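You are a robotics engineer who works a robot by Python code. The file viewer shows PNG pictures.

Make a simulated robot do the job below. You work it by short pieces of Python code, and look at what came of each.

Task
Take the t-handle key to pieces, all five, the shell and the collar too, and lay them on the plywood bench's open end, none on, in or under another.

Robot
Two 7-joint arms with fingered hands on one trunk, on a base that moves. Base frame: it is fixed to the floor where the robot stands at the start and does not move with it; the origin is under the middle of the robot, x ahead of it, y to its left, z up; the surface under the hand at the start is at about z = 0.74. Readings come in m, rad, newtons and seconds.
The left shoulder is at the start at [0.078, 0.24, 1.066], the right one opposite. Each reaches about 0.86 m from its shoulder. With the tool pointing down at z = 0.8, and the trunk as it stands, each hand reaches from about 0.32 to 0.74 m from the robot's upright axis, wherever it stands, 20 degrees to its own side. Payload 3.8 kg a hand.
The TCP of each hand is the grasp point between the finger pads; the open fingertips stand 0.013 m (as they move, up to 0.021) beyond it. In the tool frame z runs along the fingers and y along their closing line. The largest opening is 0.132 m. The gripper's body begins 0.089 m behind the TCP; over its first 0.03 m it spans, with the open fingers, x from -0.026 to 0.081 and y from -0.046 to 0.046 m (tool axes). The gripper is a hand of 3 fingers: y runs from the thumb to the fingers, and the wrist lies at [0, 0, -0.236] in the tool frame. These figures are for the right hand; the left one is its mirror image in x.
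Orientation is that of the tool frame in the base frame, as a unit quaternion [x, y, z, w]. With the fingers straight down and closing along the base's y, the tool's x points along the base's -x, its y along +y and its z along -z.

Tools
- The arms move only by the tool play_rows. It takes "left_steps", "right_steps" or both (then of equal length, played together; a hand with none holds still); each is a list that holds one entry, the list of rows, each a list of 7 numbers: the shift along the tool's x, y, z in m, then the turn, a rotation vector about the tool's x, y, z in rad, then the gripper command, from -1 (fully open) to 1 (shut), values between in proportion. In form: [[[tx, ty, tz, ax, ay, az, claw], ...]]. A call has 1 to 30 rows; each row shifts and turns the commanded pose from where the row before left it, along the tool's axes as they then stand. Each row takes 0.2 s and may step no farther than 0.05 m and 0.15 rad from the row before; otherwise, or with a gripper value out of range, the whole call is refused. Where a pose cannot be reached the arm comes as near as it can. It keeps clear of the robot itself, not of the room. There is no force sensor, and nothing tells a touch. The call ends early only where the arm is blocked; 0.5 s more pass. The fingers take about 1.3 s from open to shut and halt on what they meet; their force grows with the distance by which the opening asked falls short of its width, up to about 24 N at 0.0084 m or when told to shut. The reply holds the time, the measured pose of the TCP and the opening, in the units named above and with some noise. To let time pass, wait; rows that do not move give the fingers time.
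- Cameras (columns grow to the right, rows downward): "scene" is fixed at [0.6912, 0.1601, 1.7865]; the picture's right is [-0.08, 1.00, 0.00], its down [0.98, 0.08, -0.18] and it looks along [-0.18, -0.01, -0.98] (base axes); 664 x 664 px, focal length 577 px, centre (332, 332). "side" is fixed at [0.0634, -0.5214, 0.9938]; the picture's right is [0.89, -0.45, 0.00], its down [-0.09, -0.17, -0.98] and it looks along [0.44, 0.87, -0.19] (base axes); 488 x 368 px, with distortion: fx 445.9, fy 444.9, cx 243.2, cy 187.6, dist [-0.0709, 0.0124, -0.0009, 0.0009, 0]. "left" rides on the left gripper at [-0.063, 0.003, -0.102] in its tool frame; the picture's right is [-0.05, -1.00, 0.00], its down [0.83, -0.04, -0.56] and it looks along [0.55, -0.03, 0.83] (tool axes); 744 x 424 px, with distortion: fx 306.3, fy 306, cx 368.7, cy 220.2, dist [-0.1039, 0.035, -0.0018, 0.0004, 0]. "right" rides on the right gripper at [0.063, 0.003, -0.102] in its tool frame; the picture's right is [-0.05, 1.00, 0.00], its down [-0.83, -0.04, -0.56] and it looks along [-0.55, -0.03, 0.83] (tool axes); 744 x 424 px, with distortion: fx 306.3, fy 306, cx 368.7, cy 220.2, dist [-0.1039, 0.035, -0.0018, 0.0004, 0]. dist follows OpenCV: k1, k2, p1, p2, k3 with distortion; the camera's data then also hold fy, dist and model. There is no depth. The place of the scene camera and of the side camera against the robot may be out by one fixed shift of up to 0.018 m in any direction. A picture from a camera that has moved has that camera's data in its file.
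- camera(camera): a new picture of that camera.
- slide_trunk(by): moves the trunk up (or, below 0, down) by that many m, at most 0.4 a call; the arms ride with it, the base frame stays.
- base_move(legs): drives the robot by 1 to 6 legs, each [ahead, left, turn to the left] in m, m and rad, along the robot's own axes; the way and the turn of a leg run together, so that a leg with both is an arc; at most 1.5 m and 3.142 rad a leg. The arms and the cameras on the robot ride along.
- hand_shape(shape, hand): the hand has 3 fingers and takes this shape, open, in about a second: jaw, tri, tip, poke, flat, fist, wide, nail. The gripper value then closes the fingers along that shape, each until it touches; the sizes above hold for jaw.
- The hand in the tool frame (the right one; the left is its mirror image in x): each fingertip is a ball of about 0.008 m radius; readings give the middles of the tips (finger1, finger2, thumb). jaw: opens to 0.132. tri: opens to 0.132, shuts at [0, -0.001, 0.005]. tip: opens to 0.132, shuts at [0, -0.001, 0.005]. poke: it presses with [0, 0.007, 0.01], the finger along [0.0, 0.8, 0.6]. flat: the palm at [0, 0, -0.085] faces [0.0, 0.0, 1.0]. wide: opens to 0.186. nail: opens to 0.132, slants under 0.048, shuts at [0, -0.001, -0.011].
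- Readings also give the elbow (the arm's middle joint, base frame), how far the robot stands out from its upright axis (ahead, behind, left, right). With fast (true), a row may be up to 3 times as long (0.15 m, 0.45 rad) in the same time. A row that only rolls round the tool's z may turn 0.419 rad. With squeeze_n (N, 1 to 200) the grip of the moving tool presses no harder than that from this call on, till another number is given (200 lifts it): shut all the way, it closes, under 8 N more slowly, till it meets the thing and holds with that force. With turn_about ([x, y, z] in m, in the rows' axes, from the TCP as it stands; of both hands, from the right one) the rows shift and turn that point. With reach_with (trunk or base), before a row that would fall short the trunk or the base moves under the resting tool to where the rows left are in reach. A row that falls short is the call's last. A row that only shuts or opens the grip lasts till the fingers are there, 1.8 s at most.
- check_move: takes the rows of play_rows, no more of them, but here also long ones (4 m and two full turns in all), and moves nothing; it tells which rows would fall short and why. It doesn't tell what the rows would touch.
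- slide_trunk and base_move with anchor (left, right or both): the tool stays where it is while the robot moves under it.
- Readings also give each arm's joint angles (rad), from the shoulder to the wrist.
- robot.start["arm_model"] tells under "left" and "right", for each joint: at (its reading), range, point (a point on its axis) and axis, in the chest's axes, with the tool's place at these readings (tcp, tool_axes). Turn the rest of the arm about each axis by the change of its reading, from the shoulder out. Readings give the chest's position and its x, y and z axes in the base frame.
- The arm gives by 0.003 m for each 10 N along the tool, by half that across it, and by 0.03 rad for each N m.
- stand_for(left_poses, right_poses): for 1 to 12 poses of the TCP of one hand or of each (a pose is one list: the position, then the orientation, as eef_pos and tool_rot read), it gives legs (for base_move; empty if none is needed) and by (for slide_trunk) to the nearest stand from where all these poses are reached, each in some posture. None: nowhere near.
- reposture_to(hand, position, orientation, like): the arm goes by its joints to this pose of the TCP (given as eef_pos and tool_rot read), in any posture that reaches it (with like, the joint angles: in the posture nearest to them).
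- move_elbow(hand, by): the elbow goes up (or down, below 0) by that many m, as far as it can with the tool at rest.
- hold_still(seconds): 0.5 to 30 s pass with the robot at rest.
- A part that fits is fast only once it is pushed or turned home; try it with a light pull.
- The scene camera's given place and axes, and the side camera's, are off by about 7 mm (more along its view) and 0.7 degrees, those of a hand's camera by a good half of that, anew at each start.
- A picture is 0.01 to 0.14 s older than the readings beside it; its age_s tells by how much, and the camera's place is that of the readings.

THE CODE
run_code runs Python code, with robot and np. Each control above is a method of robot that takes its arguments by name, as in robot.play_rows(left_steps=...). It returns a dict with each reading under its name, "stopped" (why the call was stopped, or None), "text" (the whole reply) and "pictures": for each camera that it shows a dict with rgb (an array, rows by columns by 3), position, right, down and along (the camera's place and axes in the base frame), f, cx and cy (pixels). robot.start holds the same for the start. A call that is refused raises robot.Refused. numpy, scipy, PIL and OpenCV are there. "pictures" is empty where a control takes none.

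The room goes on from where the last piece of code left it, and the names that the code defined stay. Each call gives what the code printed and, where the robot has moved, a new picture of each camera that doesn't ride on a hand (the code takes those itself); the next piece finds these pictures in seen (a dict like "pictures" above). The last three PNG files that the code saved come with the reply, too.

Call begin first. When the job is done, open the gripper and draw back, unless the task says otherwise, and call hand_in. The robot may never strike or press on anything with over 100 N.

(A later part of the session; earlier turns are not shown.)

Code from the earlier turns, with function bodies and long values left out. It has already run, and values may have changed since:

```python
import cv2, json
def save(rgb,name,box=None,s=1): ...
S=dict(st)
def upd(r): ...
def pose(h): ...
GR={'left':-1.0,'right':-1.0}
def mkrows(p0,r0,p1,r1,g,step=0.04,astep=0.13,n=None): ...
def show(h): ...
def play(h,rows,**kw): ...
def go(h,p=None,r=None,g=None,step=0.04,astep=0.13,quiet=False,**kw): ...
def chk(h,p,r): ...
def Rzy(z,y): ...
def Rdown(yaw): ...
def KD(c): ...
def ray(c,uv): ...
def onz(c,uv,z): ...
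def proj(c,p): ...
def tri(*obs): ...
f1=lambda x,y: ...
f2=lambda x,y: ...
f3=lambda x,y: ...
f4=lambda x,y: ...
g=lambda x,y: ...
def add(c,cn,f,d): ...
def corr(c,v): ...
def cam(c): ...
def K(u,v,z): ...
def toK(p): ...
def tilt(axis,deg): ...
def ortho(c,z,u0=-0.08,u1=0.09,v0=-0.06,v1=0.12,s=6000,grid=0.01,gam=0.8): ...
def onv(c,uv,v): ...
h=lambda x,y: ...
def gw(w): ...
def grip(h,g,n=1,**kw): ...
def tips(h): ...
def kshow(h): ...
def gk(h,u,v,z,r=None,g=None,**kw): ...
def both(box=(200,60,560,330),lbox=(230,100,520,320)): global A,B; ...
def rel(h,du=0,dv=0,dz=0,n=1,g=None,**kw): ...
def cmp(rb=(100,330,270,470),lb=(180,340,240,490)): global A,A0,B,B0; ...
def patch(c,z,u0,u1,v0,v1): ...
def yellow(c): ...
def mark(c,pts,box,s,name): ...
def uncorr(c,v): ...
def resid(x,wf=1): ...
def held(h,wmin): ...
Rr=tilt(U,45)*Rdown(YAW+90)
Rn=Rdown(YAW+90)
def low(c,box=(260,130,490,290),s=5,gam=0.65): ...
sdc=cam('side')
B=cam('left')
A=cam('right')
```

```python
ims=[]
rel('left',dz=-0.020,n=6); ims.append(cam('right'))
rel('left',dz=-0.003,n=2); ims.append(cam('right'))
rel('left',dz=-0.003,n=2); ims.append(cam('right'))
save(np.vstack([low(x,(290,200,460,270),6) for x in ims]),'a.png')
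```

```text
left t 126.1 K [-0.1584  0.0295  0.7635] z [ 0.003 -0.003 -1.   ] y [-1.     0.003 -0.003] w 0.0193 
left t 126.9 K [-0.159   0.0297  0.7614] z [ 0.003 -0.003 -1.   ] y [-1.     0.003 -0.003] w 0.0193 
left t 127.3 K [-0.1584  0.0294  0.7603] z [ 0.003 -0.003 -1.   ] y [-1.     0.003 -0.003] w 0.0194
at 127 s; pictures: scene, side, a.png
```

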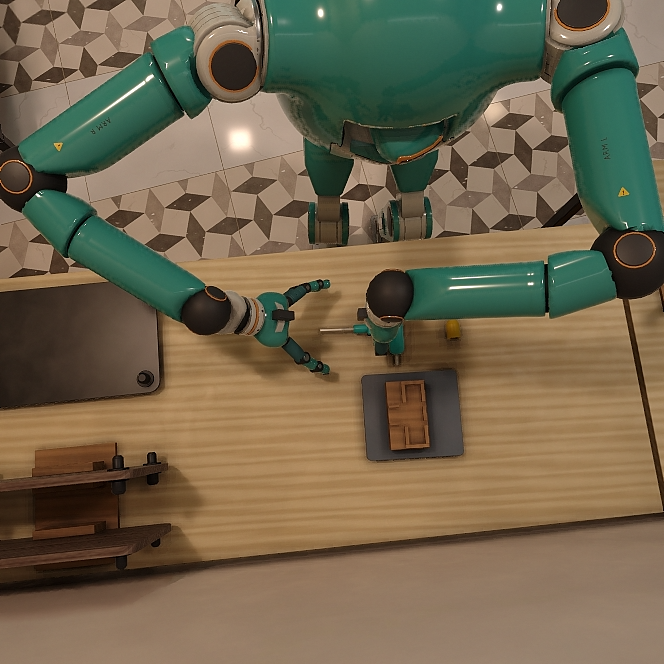

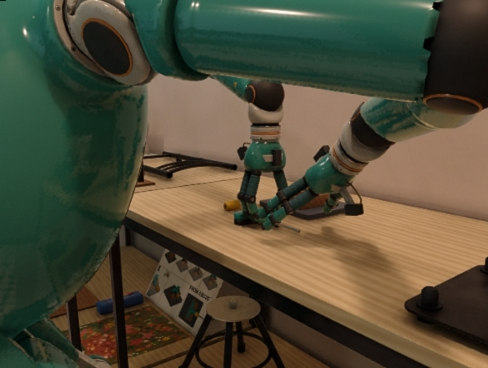

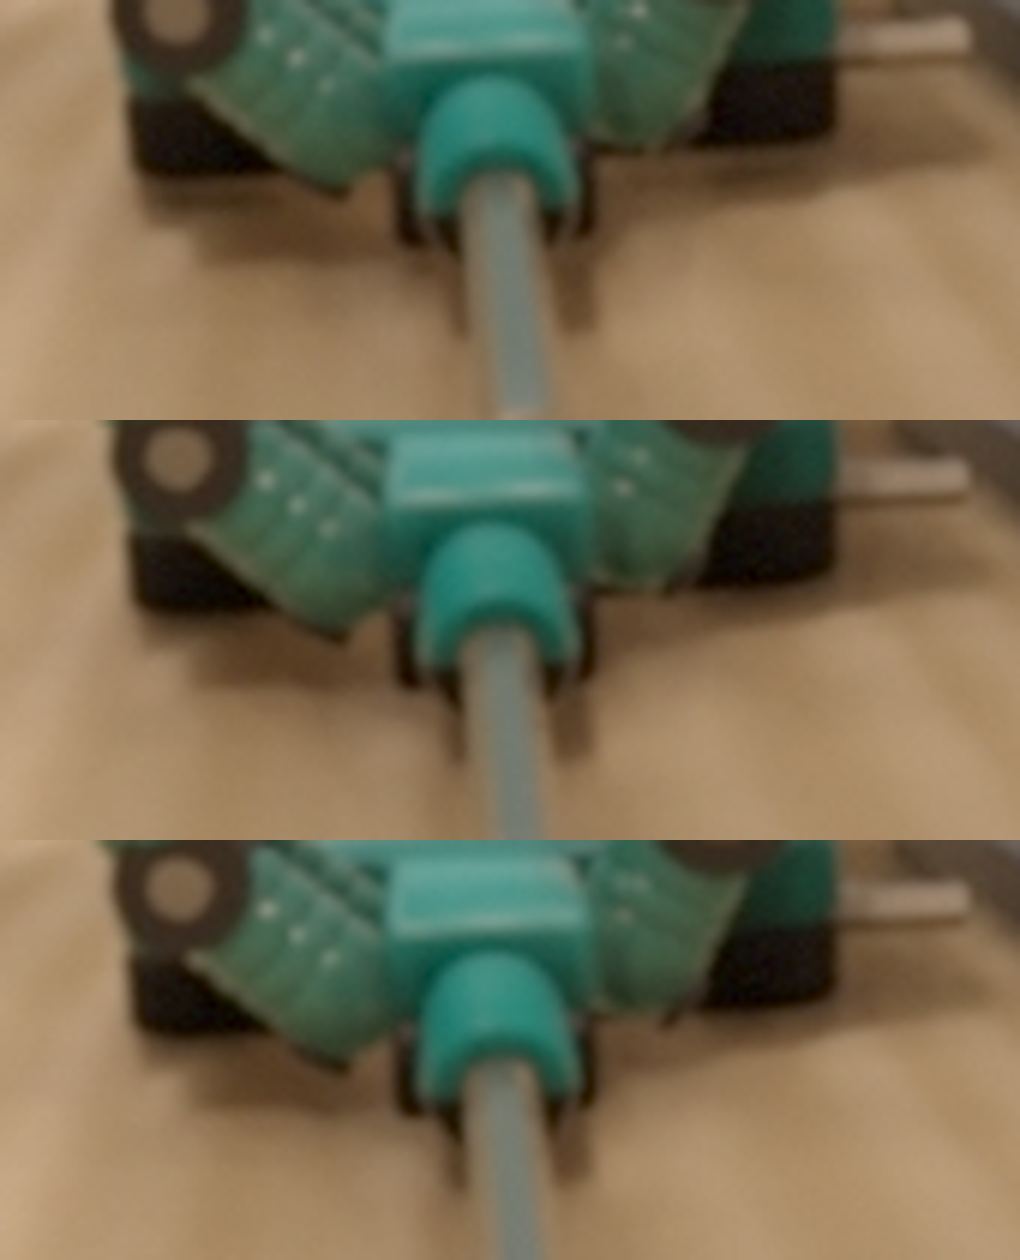

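```python
rel('left',dz=0.002,n=1)
grip('left',gw(0.05))
rel('left',dz=0.05,n=4)
B=cam('left'); save(ortho(B,0.756,-0.24,-0.07,-0.085,0.095),'c.png')
gk('right',-0.16,-0.09,0.85,Rr)
ims=[];ims2=[]
for shp in ['poke','fist','flat']:
    upd(robot.hand_shape(shape=shp,hand='right'))
    print(shp,S['right_fingertips'],S['right_gripper_width'])
    a=cam('right'); b=cam('side'); c=cam('scene')
    ims.append(np.hstack([cv2.resize(c['rgb'][270:376,230:350].copy(),(480,424),interpolation=cv2.INTER_CUBIC),cv2.resize(b['rgb'][110:216,250:370].copy(),(480,424),interpolation=cv2.INTER_CUBIC),np.rot90(a['rgb'],2)[:,100:644]]))
save(np.vstack(ims),'a.png')
```

```text
left t 127.8 K [-0.1585  0.0294  0.7605] z [ 0.003 -0.003 -1.   ] y [-1.     0.003 -0.003] w 0.0194 
left w 0.05 tips [[-0.0116, 0.0326, 0.0052], [0.0118, 0.0326, 0.0051], [-0.0002, -0.0345, 0.0045]]
left t 130.9 K [-0.1587  0.029   0.8095] z [ 0.003 -0.003 -1.   ] y [-1.     0.003 -0.003] w 0.05 
right t 131.8 K [-0.1618 -0.0891  0.852 ] z [-0.     0.71  -0.704] y [-1.    -0.001 -0.001] w 0.1307 
poke [[0.0114, 0.0158, -0.0191], [-0.0116, 0.0157, -0.0193], [-0.0004, 0.0288, -0.0143]] 0.0
fist [[0.0126, -0.0332, -0.076], [-0.0125, -0.0349, -0.0748], [-0.0002, 0.0099, -0.0052]] 0.0
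flat [[0.0118, -0.0288, -0.0019], [-0.0119, -0.0278, -0.0018], [0.0004, 0.0233, 0.0019]] 0.1261
at 136 s; pictures: scene, side, c.png, a.png
```

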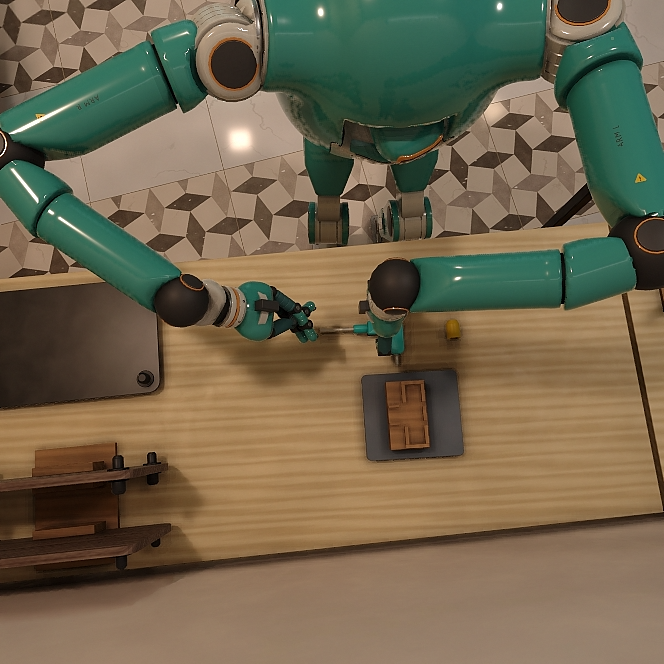

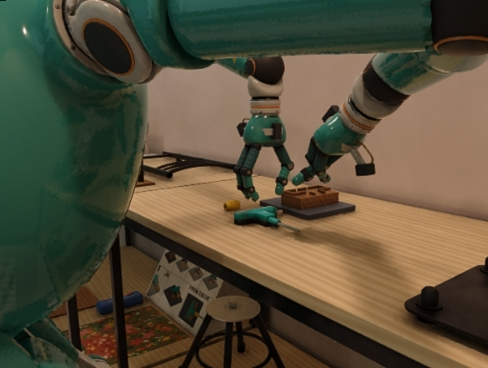

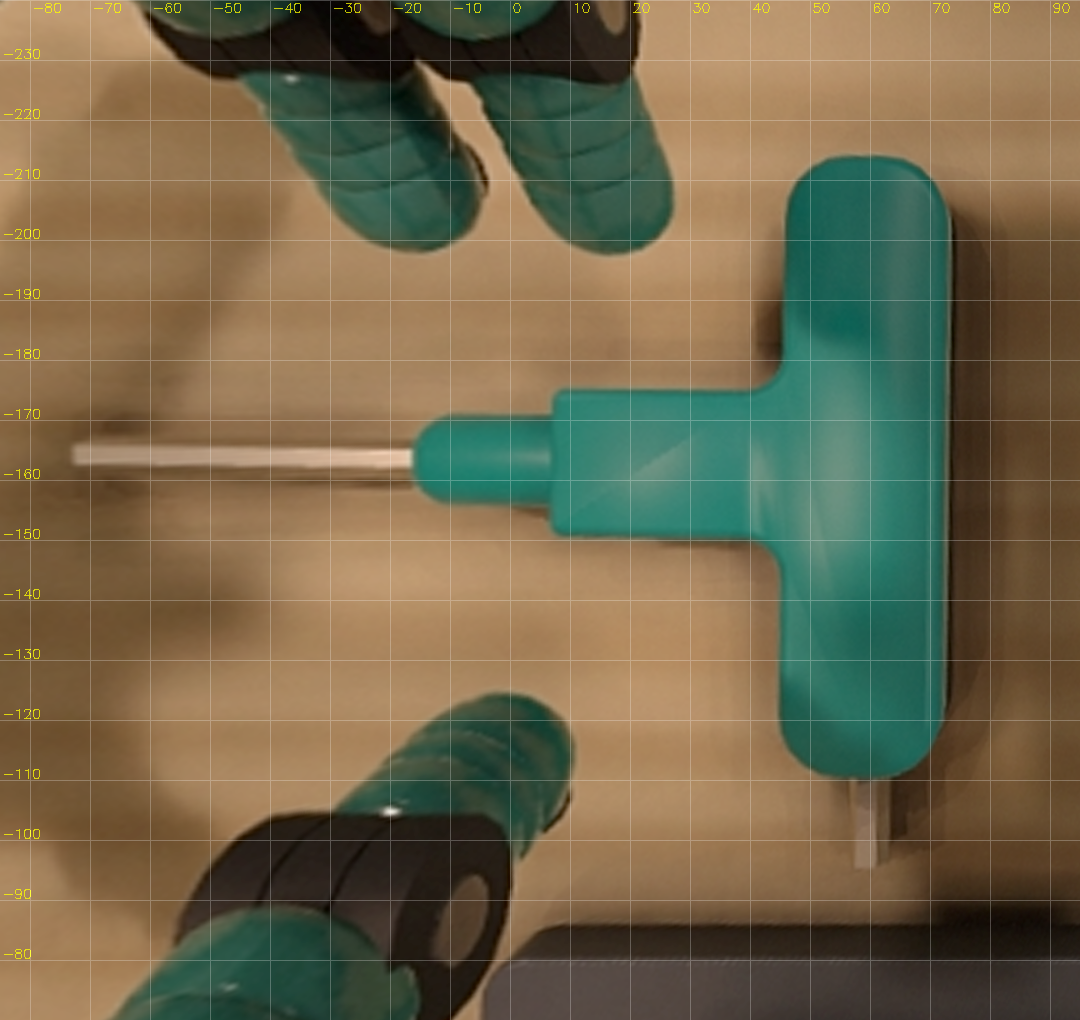

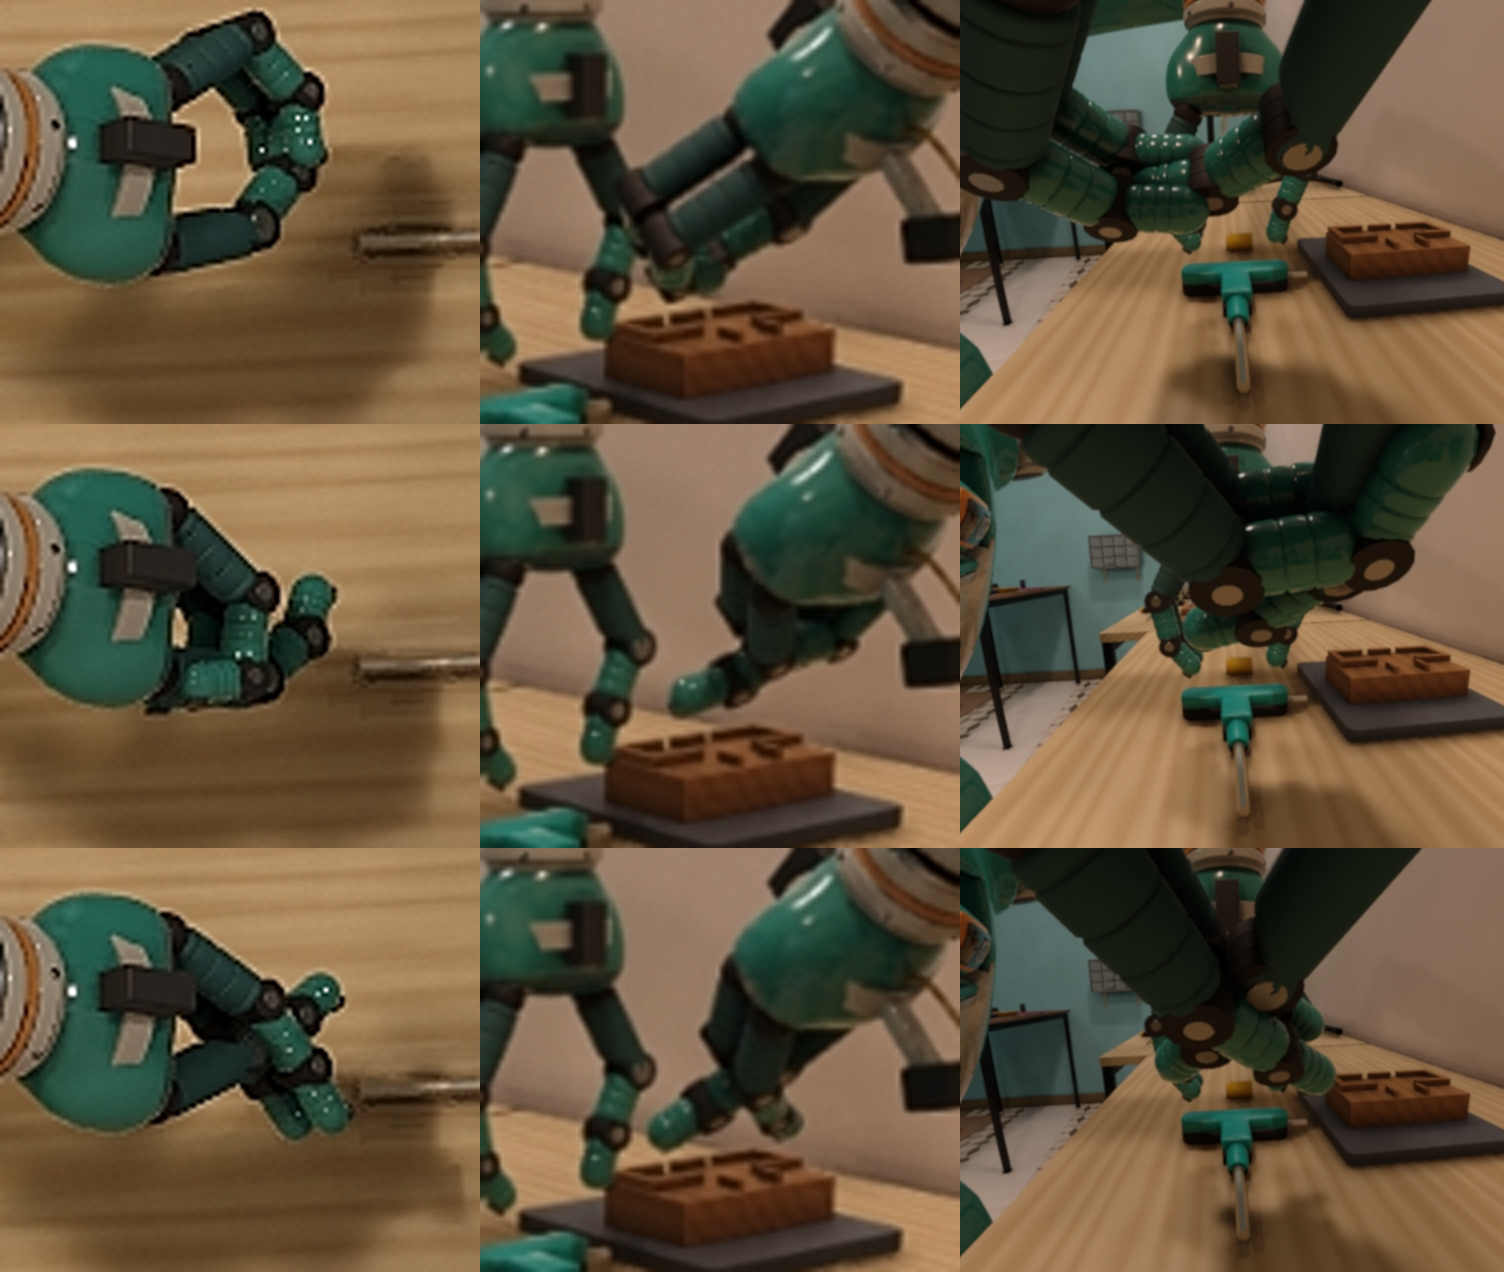

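```python
upd(robot.hand_shape(shape='jaw',hand='right')); GR['right']=-1
grip('right',1.0,squeeze_n=200)
gk('right',-0.152,-0.045,0.81,Rr,step=0.02)
gk('right',-0.152,-0.021,0.786,Rr,step=0.01); print(tips('right'))
def views(n=1):
    global A,B,C
    A=cam('right'); B=cam('left'); C=cam('side')
    save(low(A,(270,150,480,300),5,0.65),'a.png'); save(B['rgb'],'b.png',(250,100,500,400),3.4); save(C['rgb'],'c.png',(225,175,325,250),11)
views()
```

```text
right w 0.0001 tips [[0.0119, -0.0266, -0.0127], [-0.0121, -0.0273, -0.0112], [-0.0001, 0.0236, -0.0101]]
right t 143.8 K [-0.1521 -0.0461  0.8086] z [ 0.003  0.705 -0.709] y [-1.     0.005  0.001] w 0.0001 
right t 145.2 K [-0.1514 -0.02    0.7858] z [-0.006  0.705 -0.709] y [-1.    -0.005  0.003] w 0.0001 
[[-0.1247 -0.0372  0.7863]
 [-0.1241 -0.0191  0.8022]
 [-0.175  -0.0271  0.7931]]
at 147 s; pictures: scene, side, a.png, b.png, c.png
```

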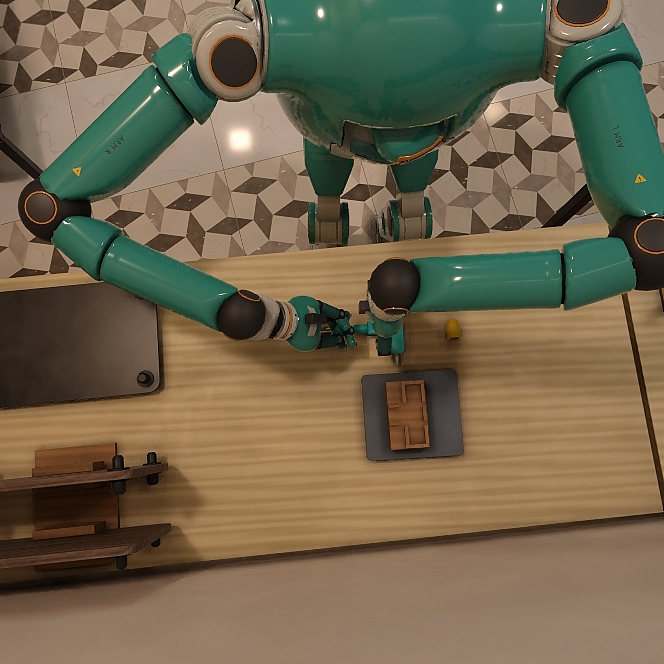

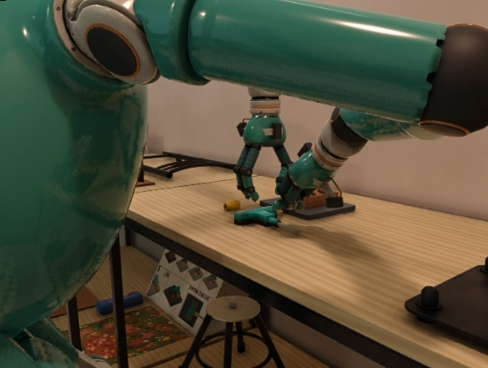

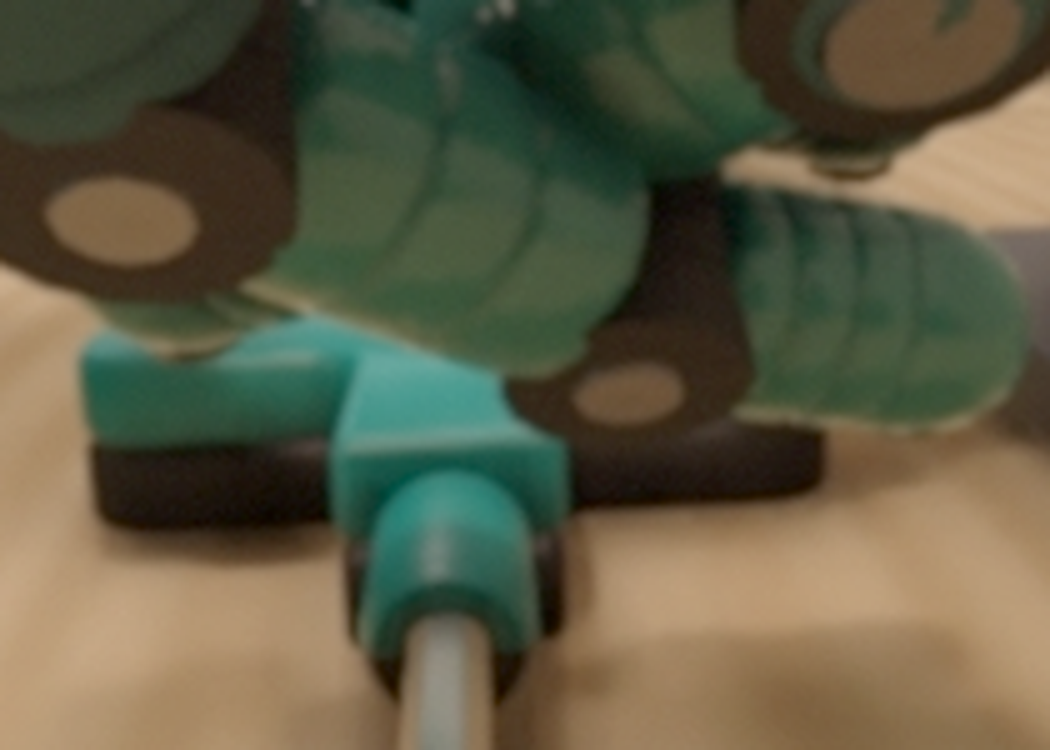

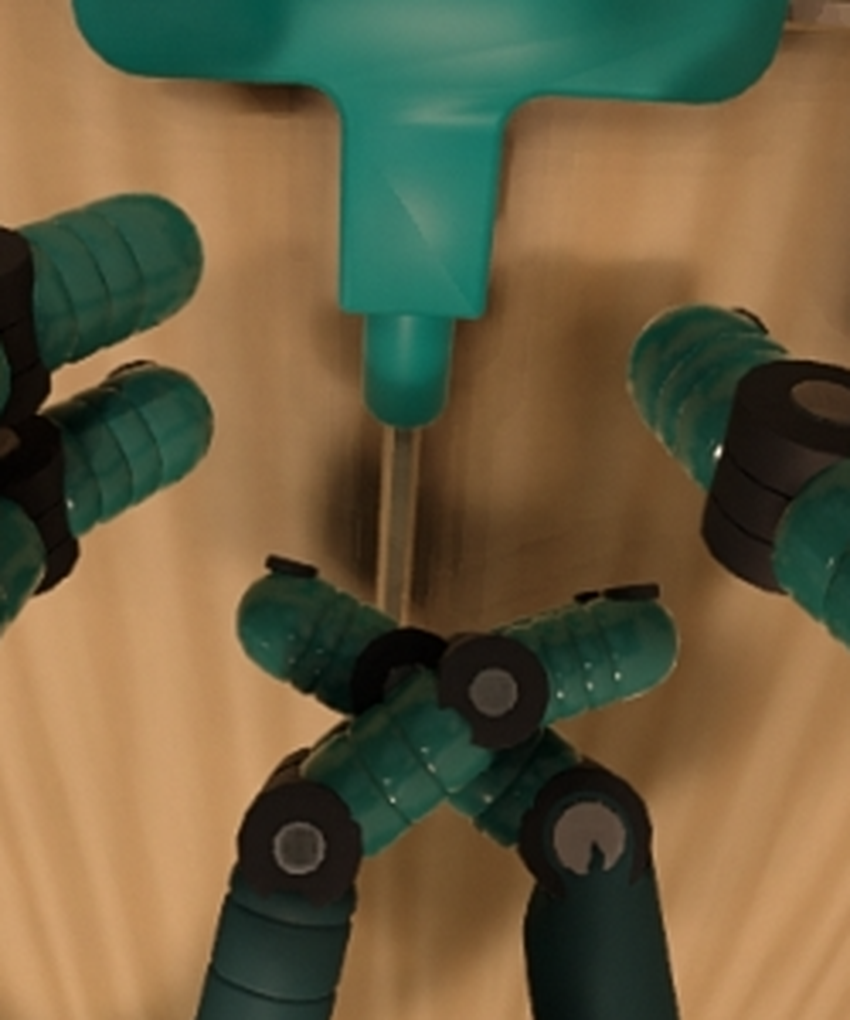

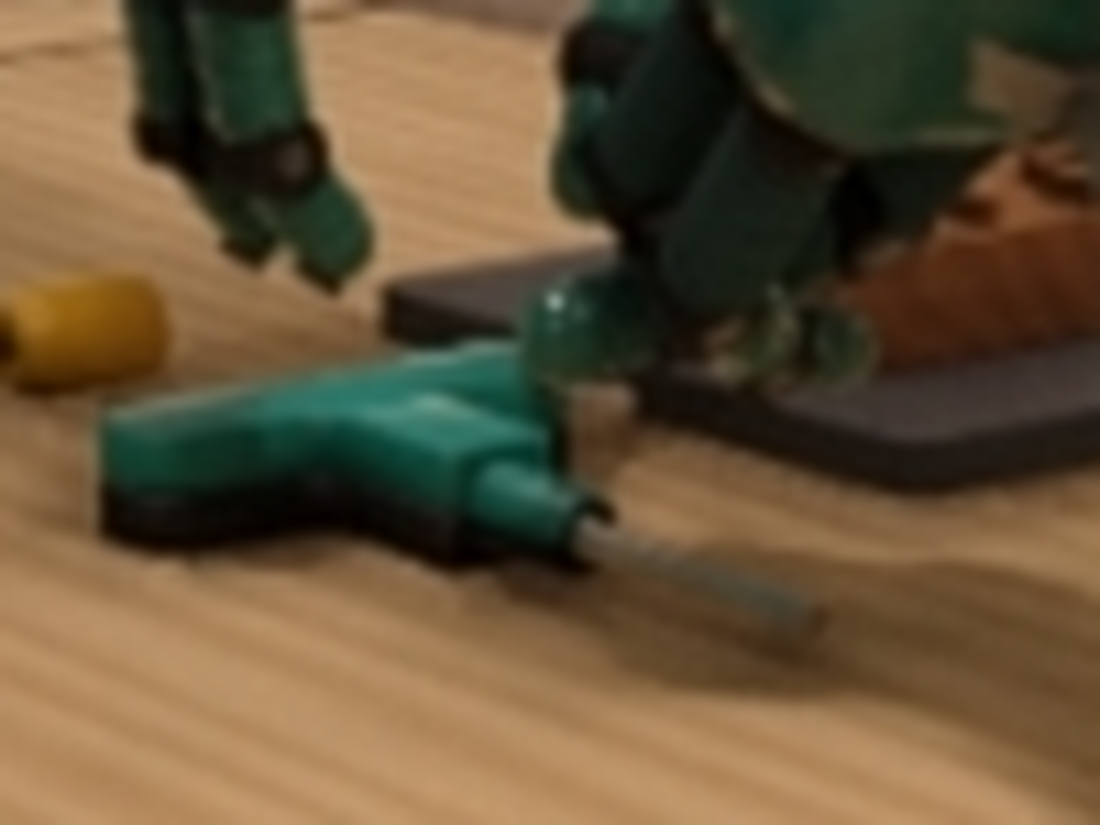

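```python
gk('right',-0.152,-0.05,0.82,Rr,step=0.02)
grip('right',-1,n=2)
B=cam('left'); save(B['rgb'],'b.png',(200,150,540,424),3.4)
```

```text
right t 149.8 K [-0.1522 -0.0516  0.8204] z [ 0.003  0.71  -0.704] y [-1.     0.003 -0.002] w 0.0001 
right w 0.1306 tips [[0.0119, 0.0743, 0.0051], [-0.012, 0.0744, 0.0046], [0.0002, -0.0745, 0.0042]]
at 152 s; pictures: scene, side, b.png
```

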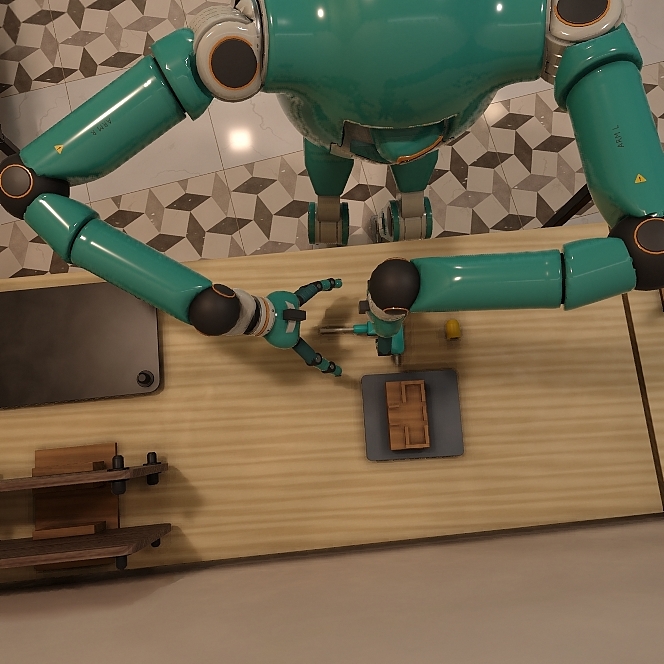

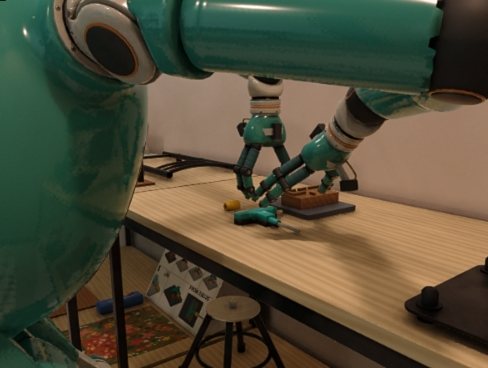

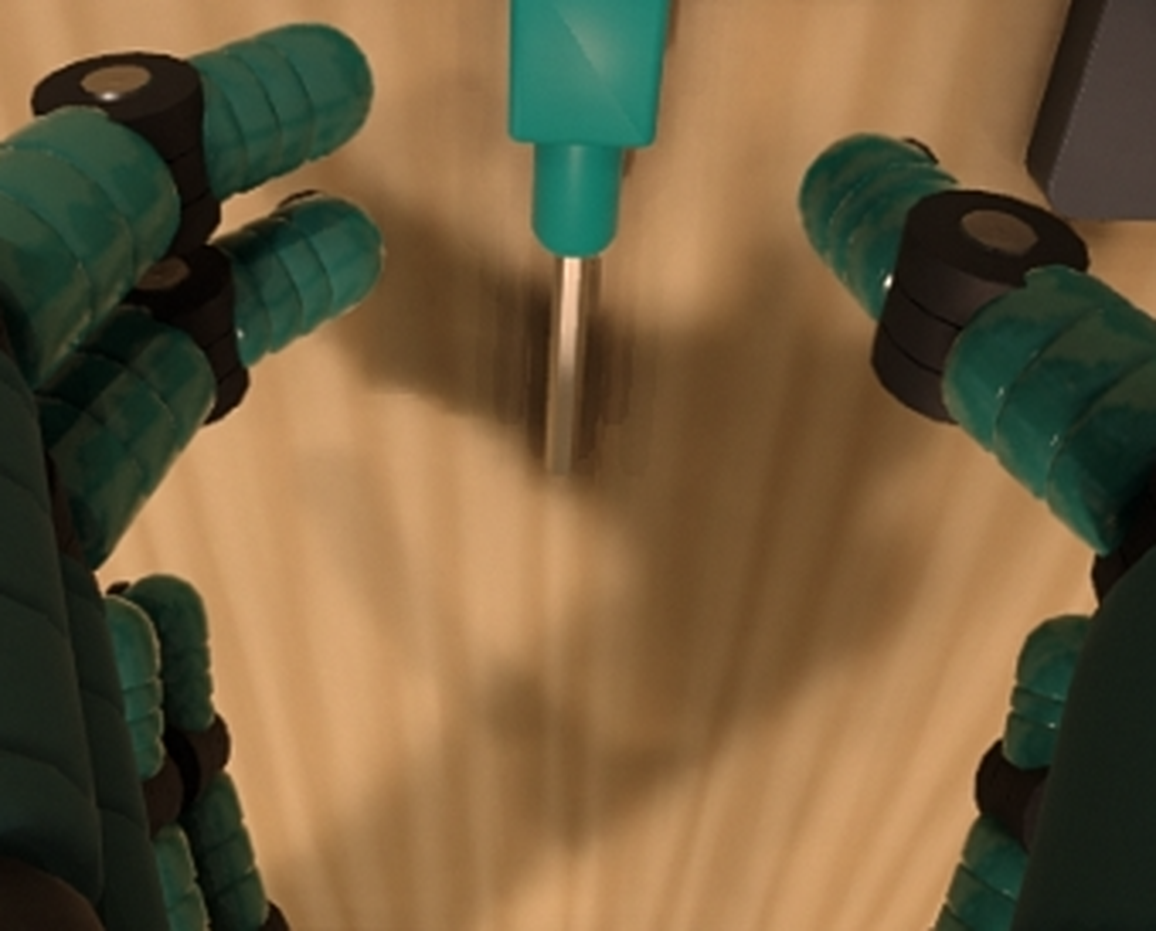

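```python
grip('right',gw(0.006))
gk('right',-0.1505,-0.021,0.786,Rr,step=0.015); print(tips('right'))
views()
```

```text
right w 0.0068 tips [[0.0118, 0.0081, 0.0038], [-0.012, 0.0083, 0.0033], [-0.0003, -0.0103, 0.0027]]
right t 156.2 K [-0.1508 -0.0202  0.7858] z [ 0.002  0.709 -0.705] y [-1.     0.002 -0.001] w 0.0056 
[[-0.1616 -0.0249  0.7732]
 [-0.1614 -0.0073  0.7906]
 [-0.1377 -0.0173  0.7834]]
at 156 s; pictures: scene, side, a.png, b.png, c.png
```

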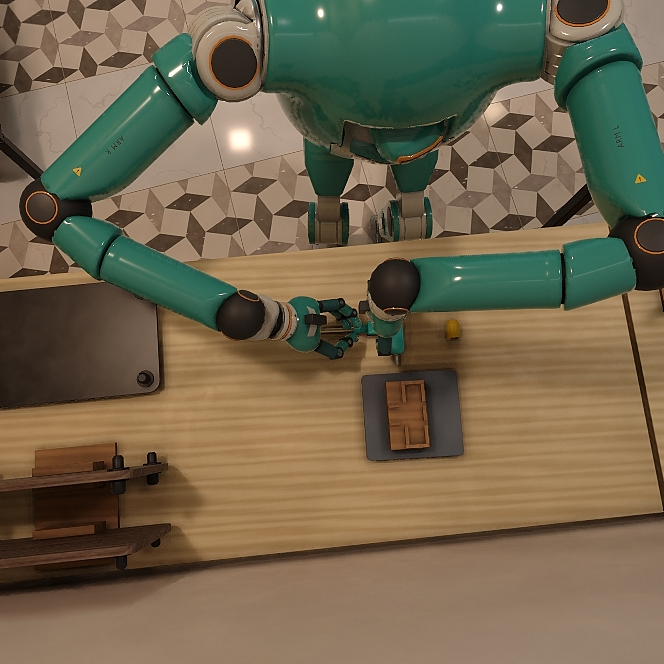

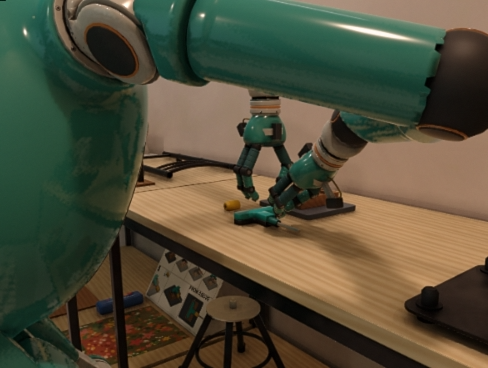

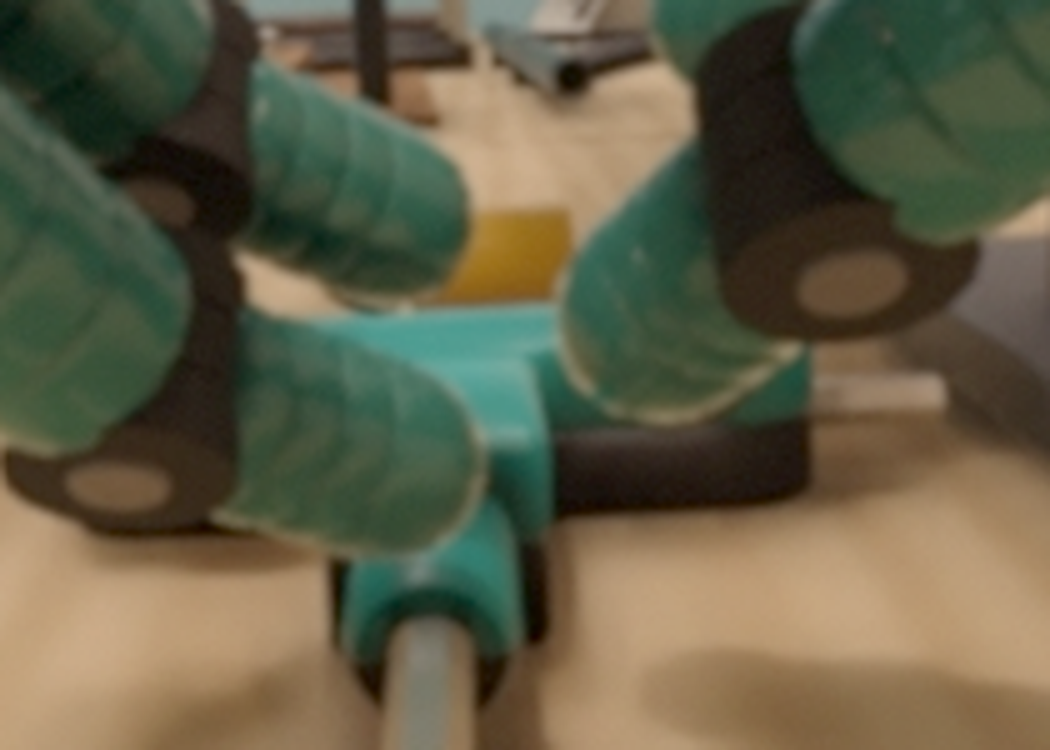

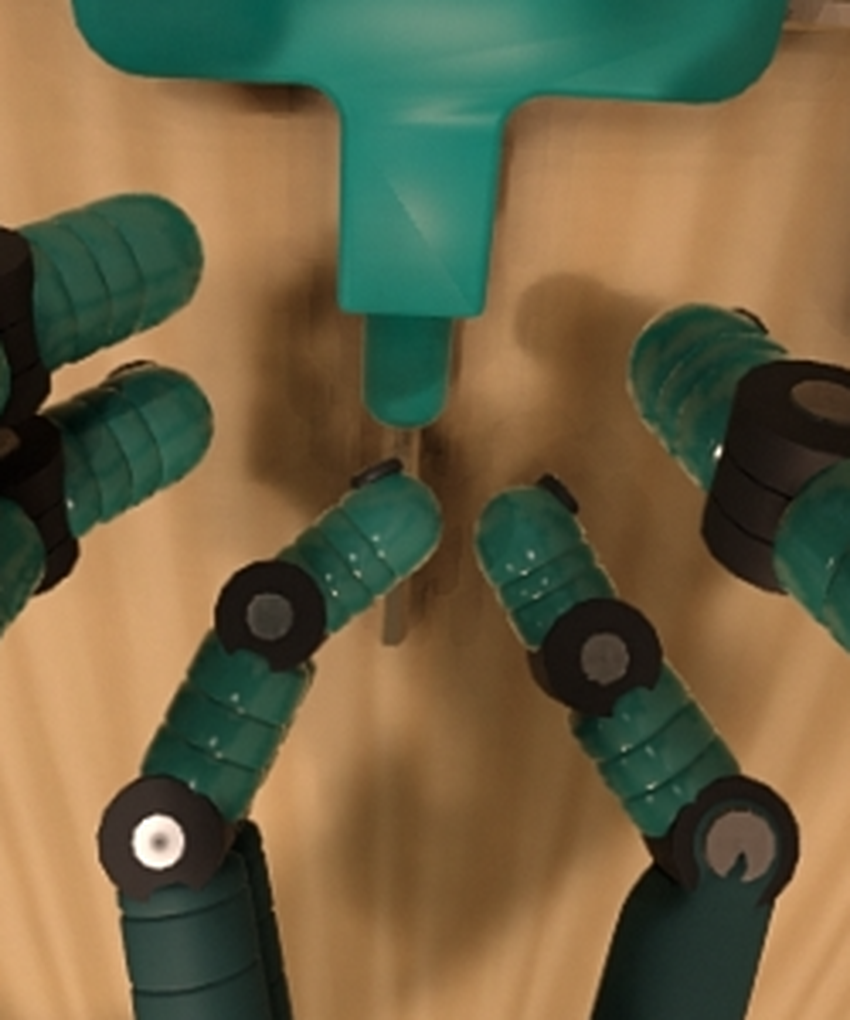

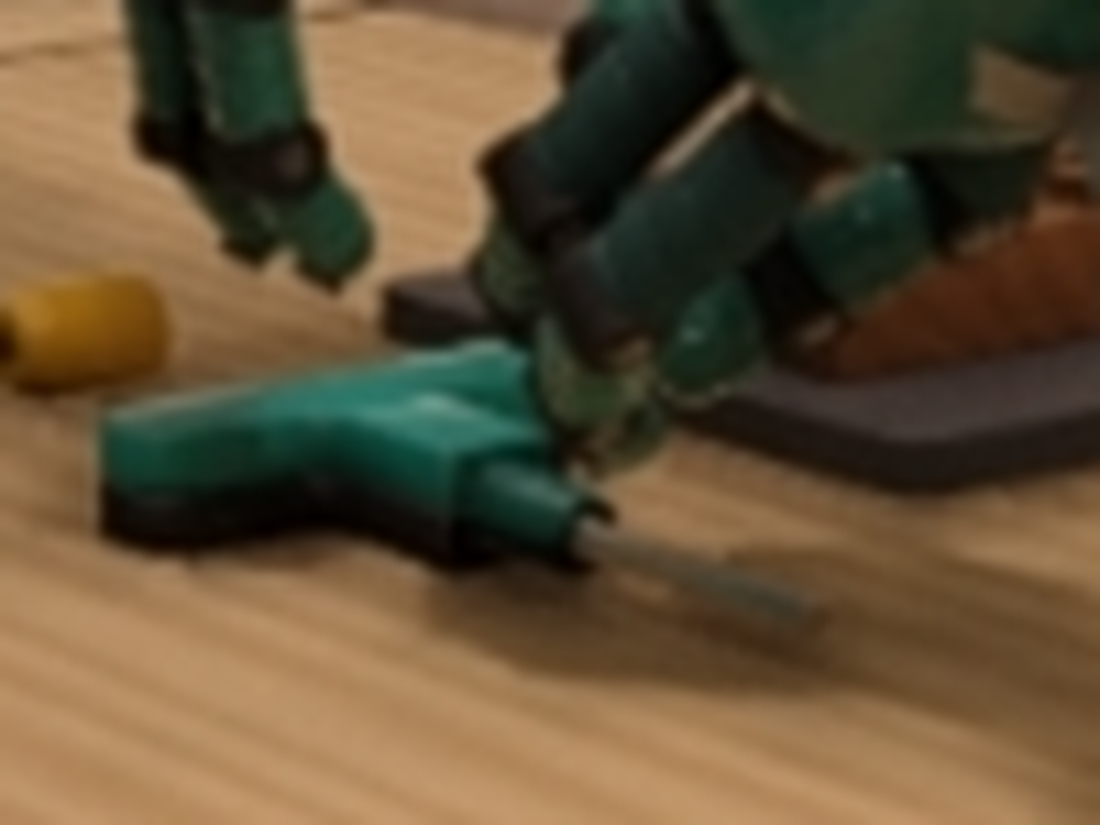

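```python
rel('right',du=0.0025,dz=-0.010,n=4); print(S['right_fingertips'])
A0=cam('right'); C0=cam('side')
rel('right',dz=-0.006,n=4); print(S['right_fingertips'])
views()
save(np.vstack([low(x,(270,190,480,290),5,0.65) for x in (A0,A)]),'a.png')
```

```text
right t 157.3 K [-0.147  -0.0205  0.7767] z [ 0.002  0.709 -0.705] y [-1.     0.002 -0.001] w 0.0057 
[[0.0123, 0.0108, 0.0055], [-0.0124, 0.0107, 0.0057], [-0.0003, -0.013, 0.0037]]
right t 158.6 K [-0.1467 -0.0195  0.7714] z [ 0.004  0.707 -0.707] y [-1.     0.002 -0.004] w 0.0059 
[[0.0119, 0.0108, 0.0039], [-0.0124, 0.0107, 0.0057], [-0.0003, -0.013, 0.0037]]
at 160 s; pictures: scene, side, b.png, c.png, a.png
```

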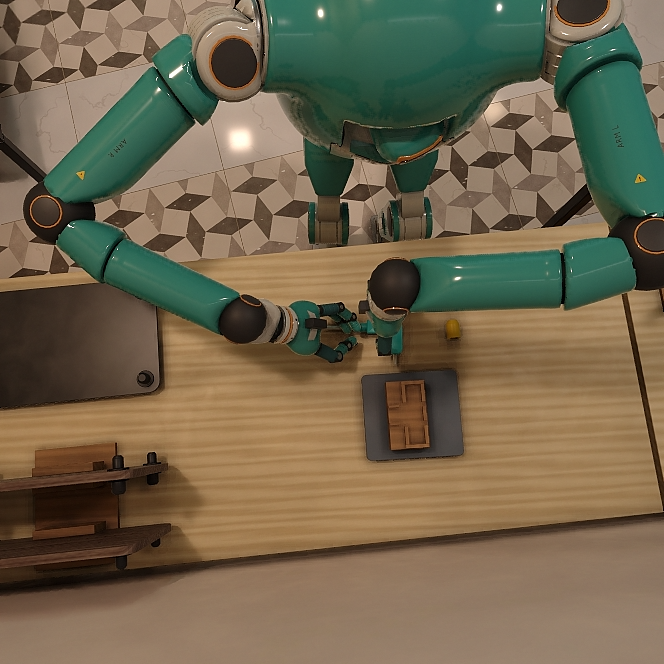

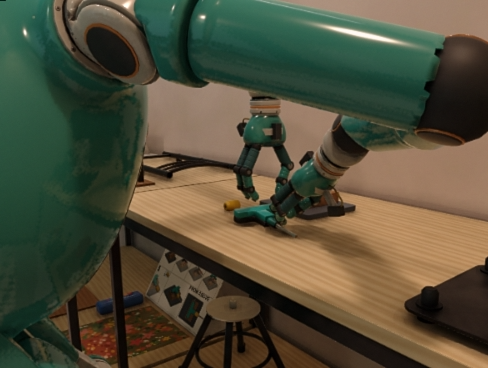

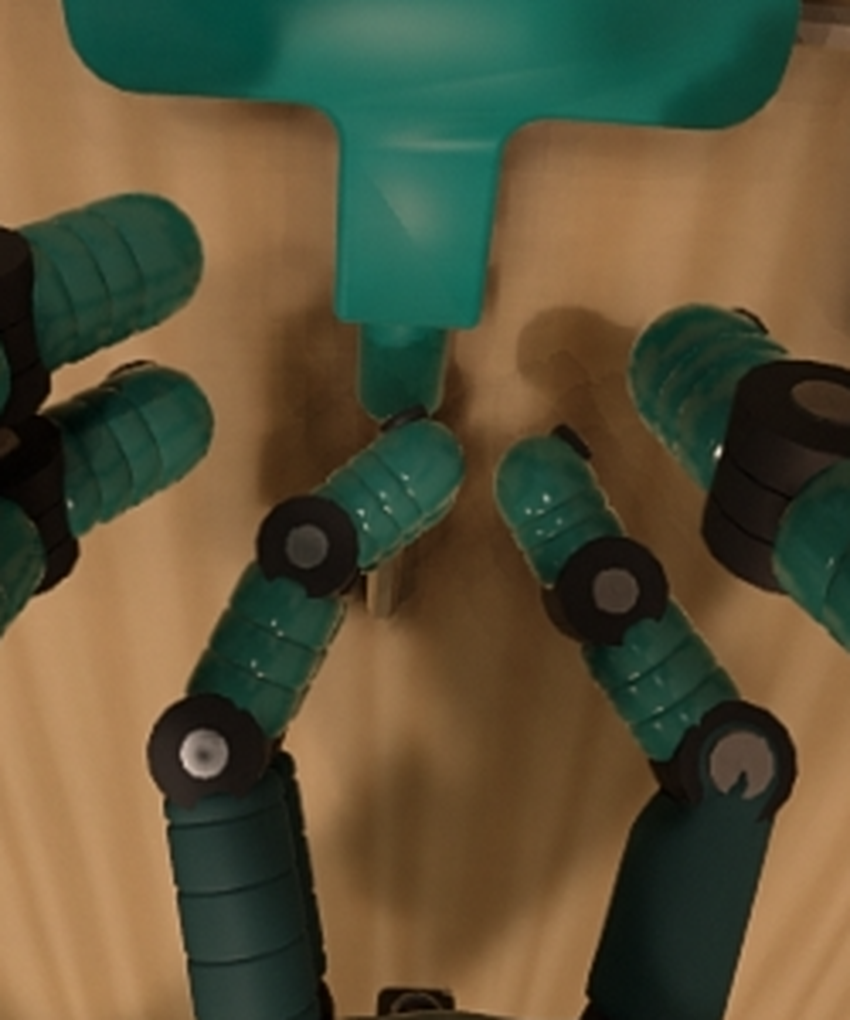

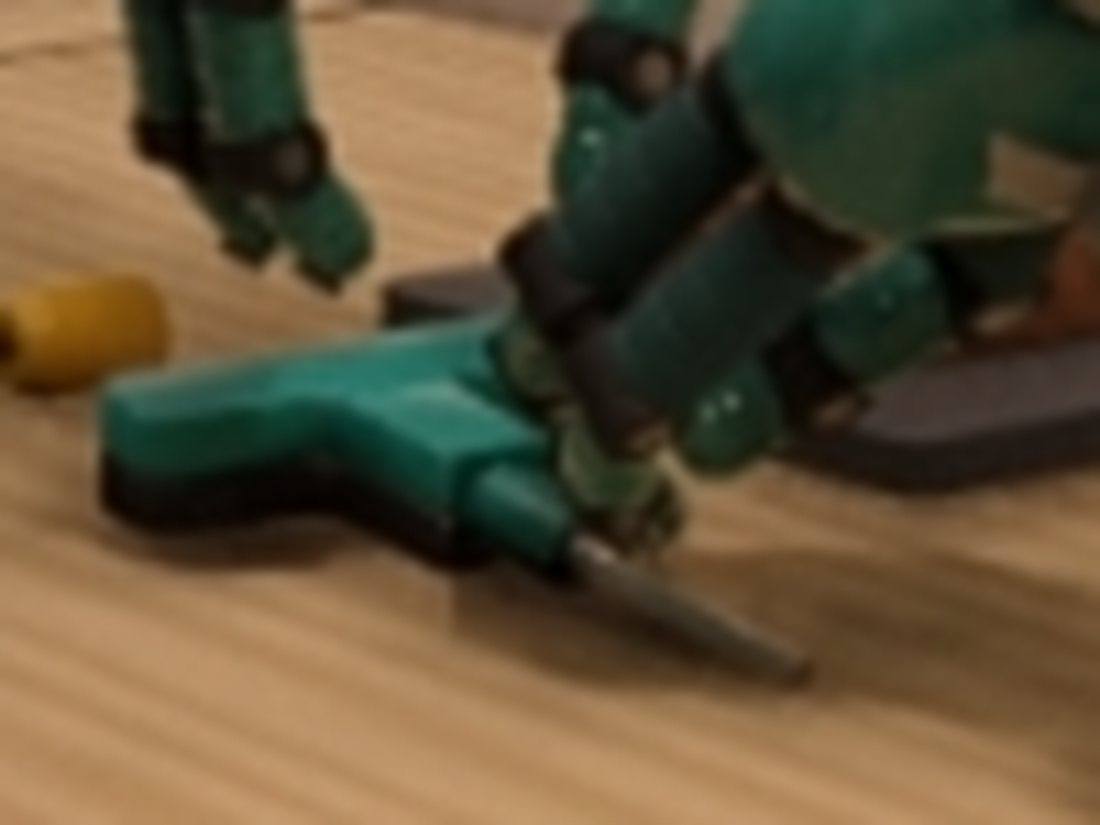

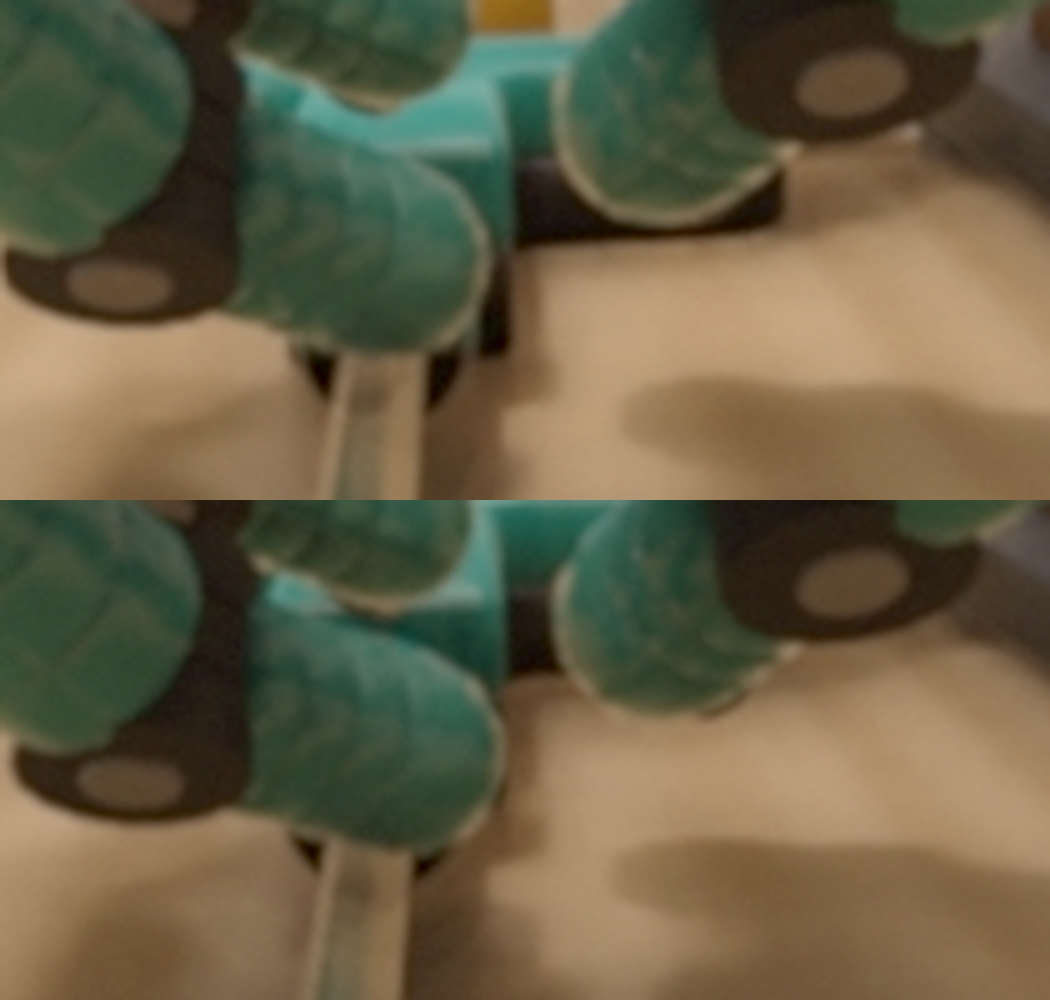

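```python
A0=A
rel('right',dz=-0.003,n=3); print(S['right_fingertips'])
A1=cam('right')
rel('right',dz=-0.003,n=3); print(S['right_fingertips'])
views()
save(np.vstack([low(x,(270,190,480,280),5,0.65) for x in (A0,A1,A)]),'a.png')
```

```text
right t 162.5 K [-0.148  -0.0204  0.7667] z [ 0.006  0.707 -0.707] y [-1.     0.007 -0.001] w 0.005 
[[0.0129, 0.0128, 0.0064], [-0.0124, 0.0107, 0.0057], [-0.0003, -0.013, 0.0037]]
right t 163.6 K [-0.1475 -0.0206  0.7636] z [ 0.006  0.707 -0.707] y [-1.     0.007 -0.001] w 0.0057 
[[0.0121, 0.0112, 0.0045], [-0.0124, 0.0107, 0.0057], [-0.0003, -0.013, 0.0037]]
at 164 s; pictures: scene, side, b.png, c.png, a.png
```

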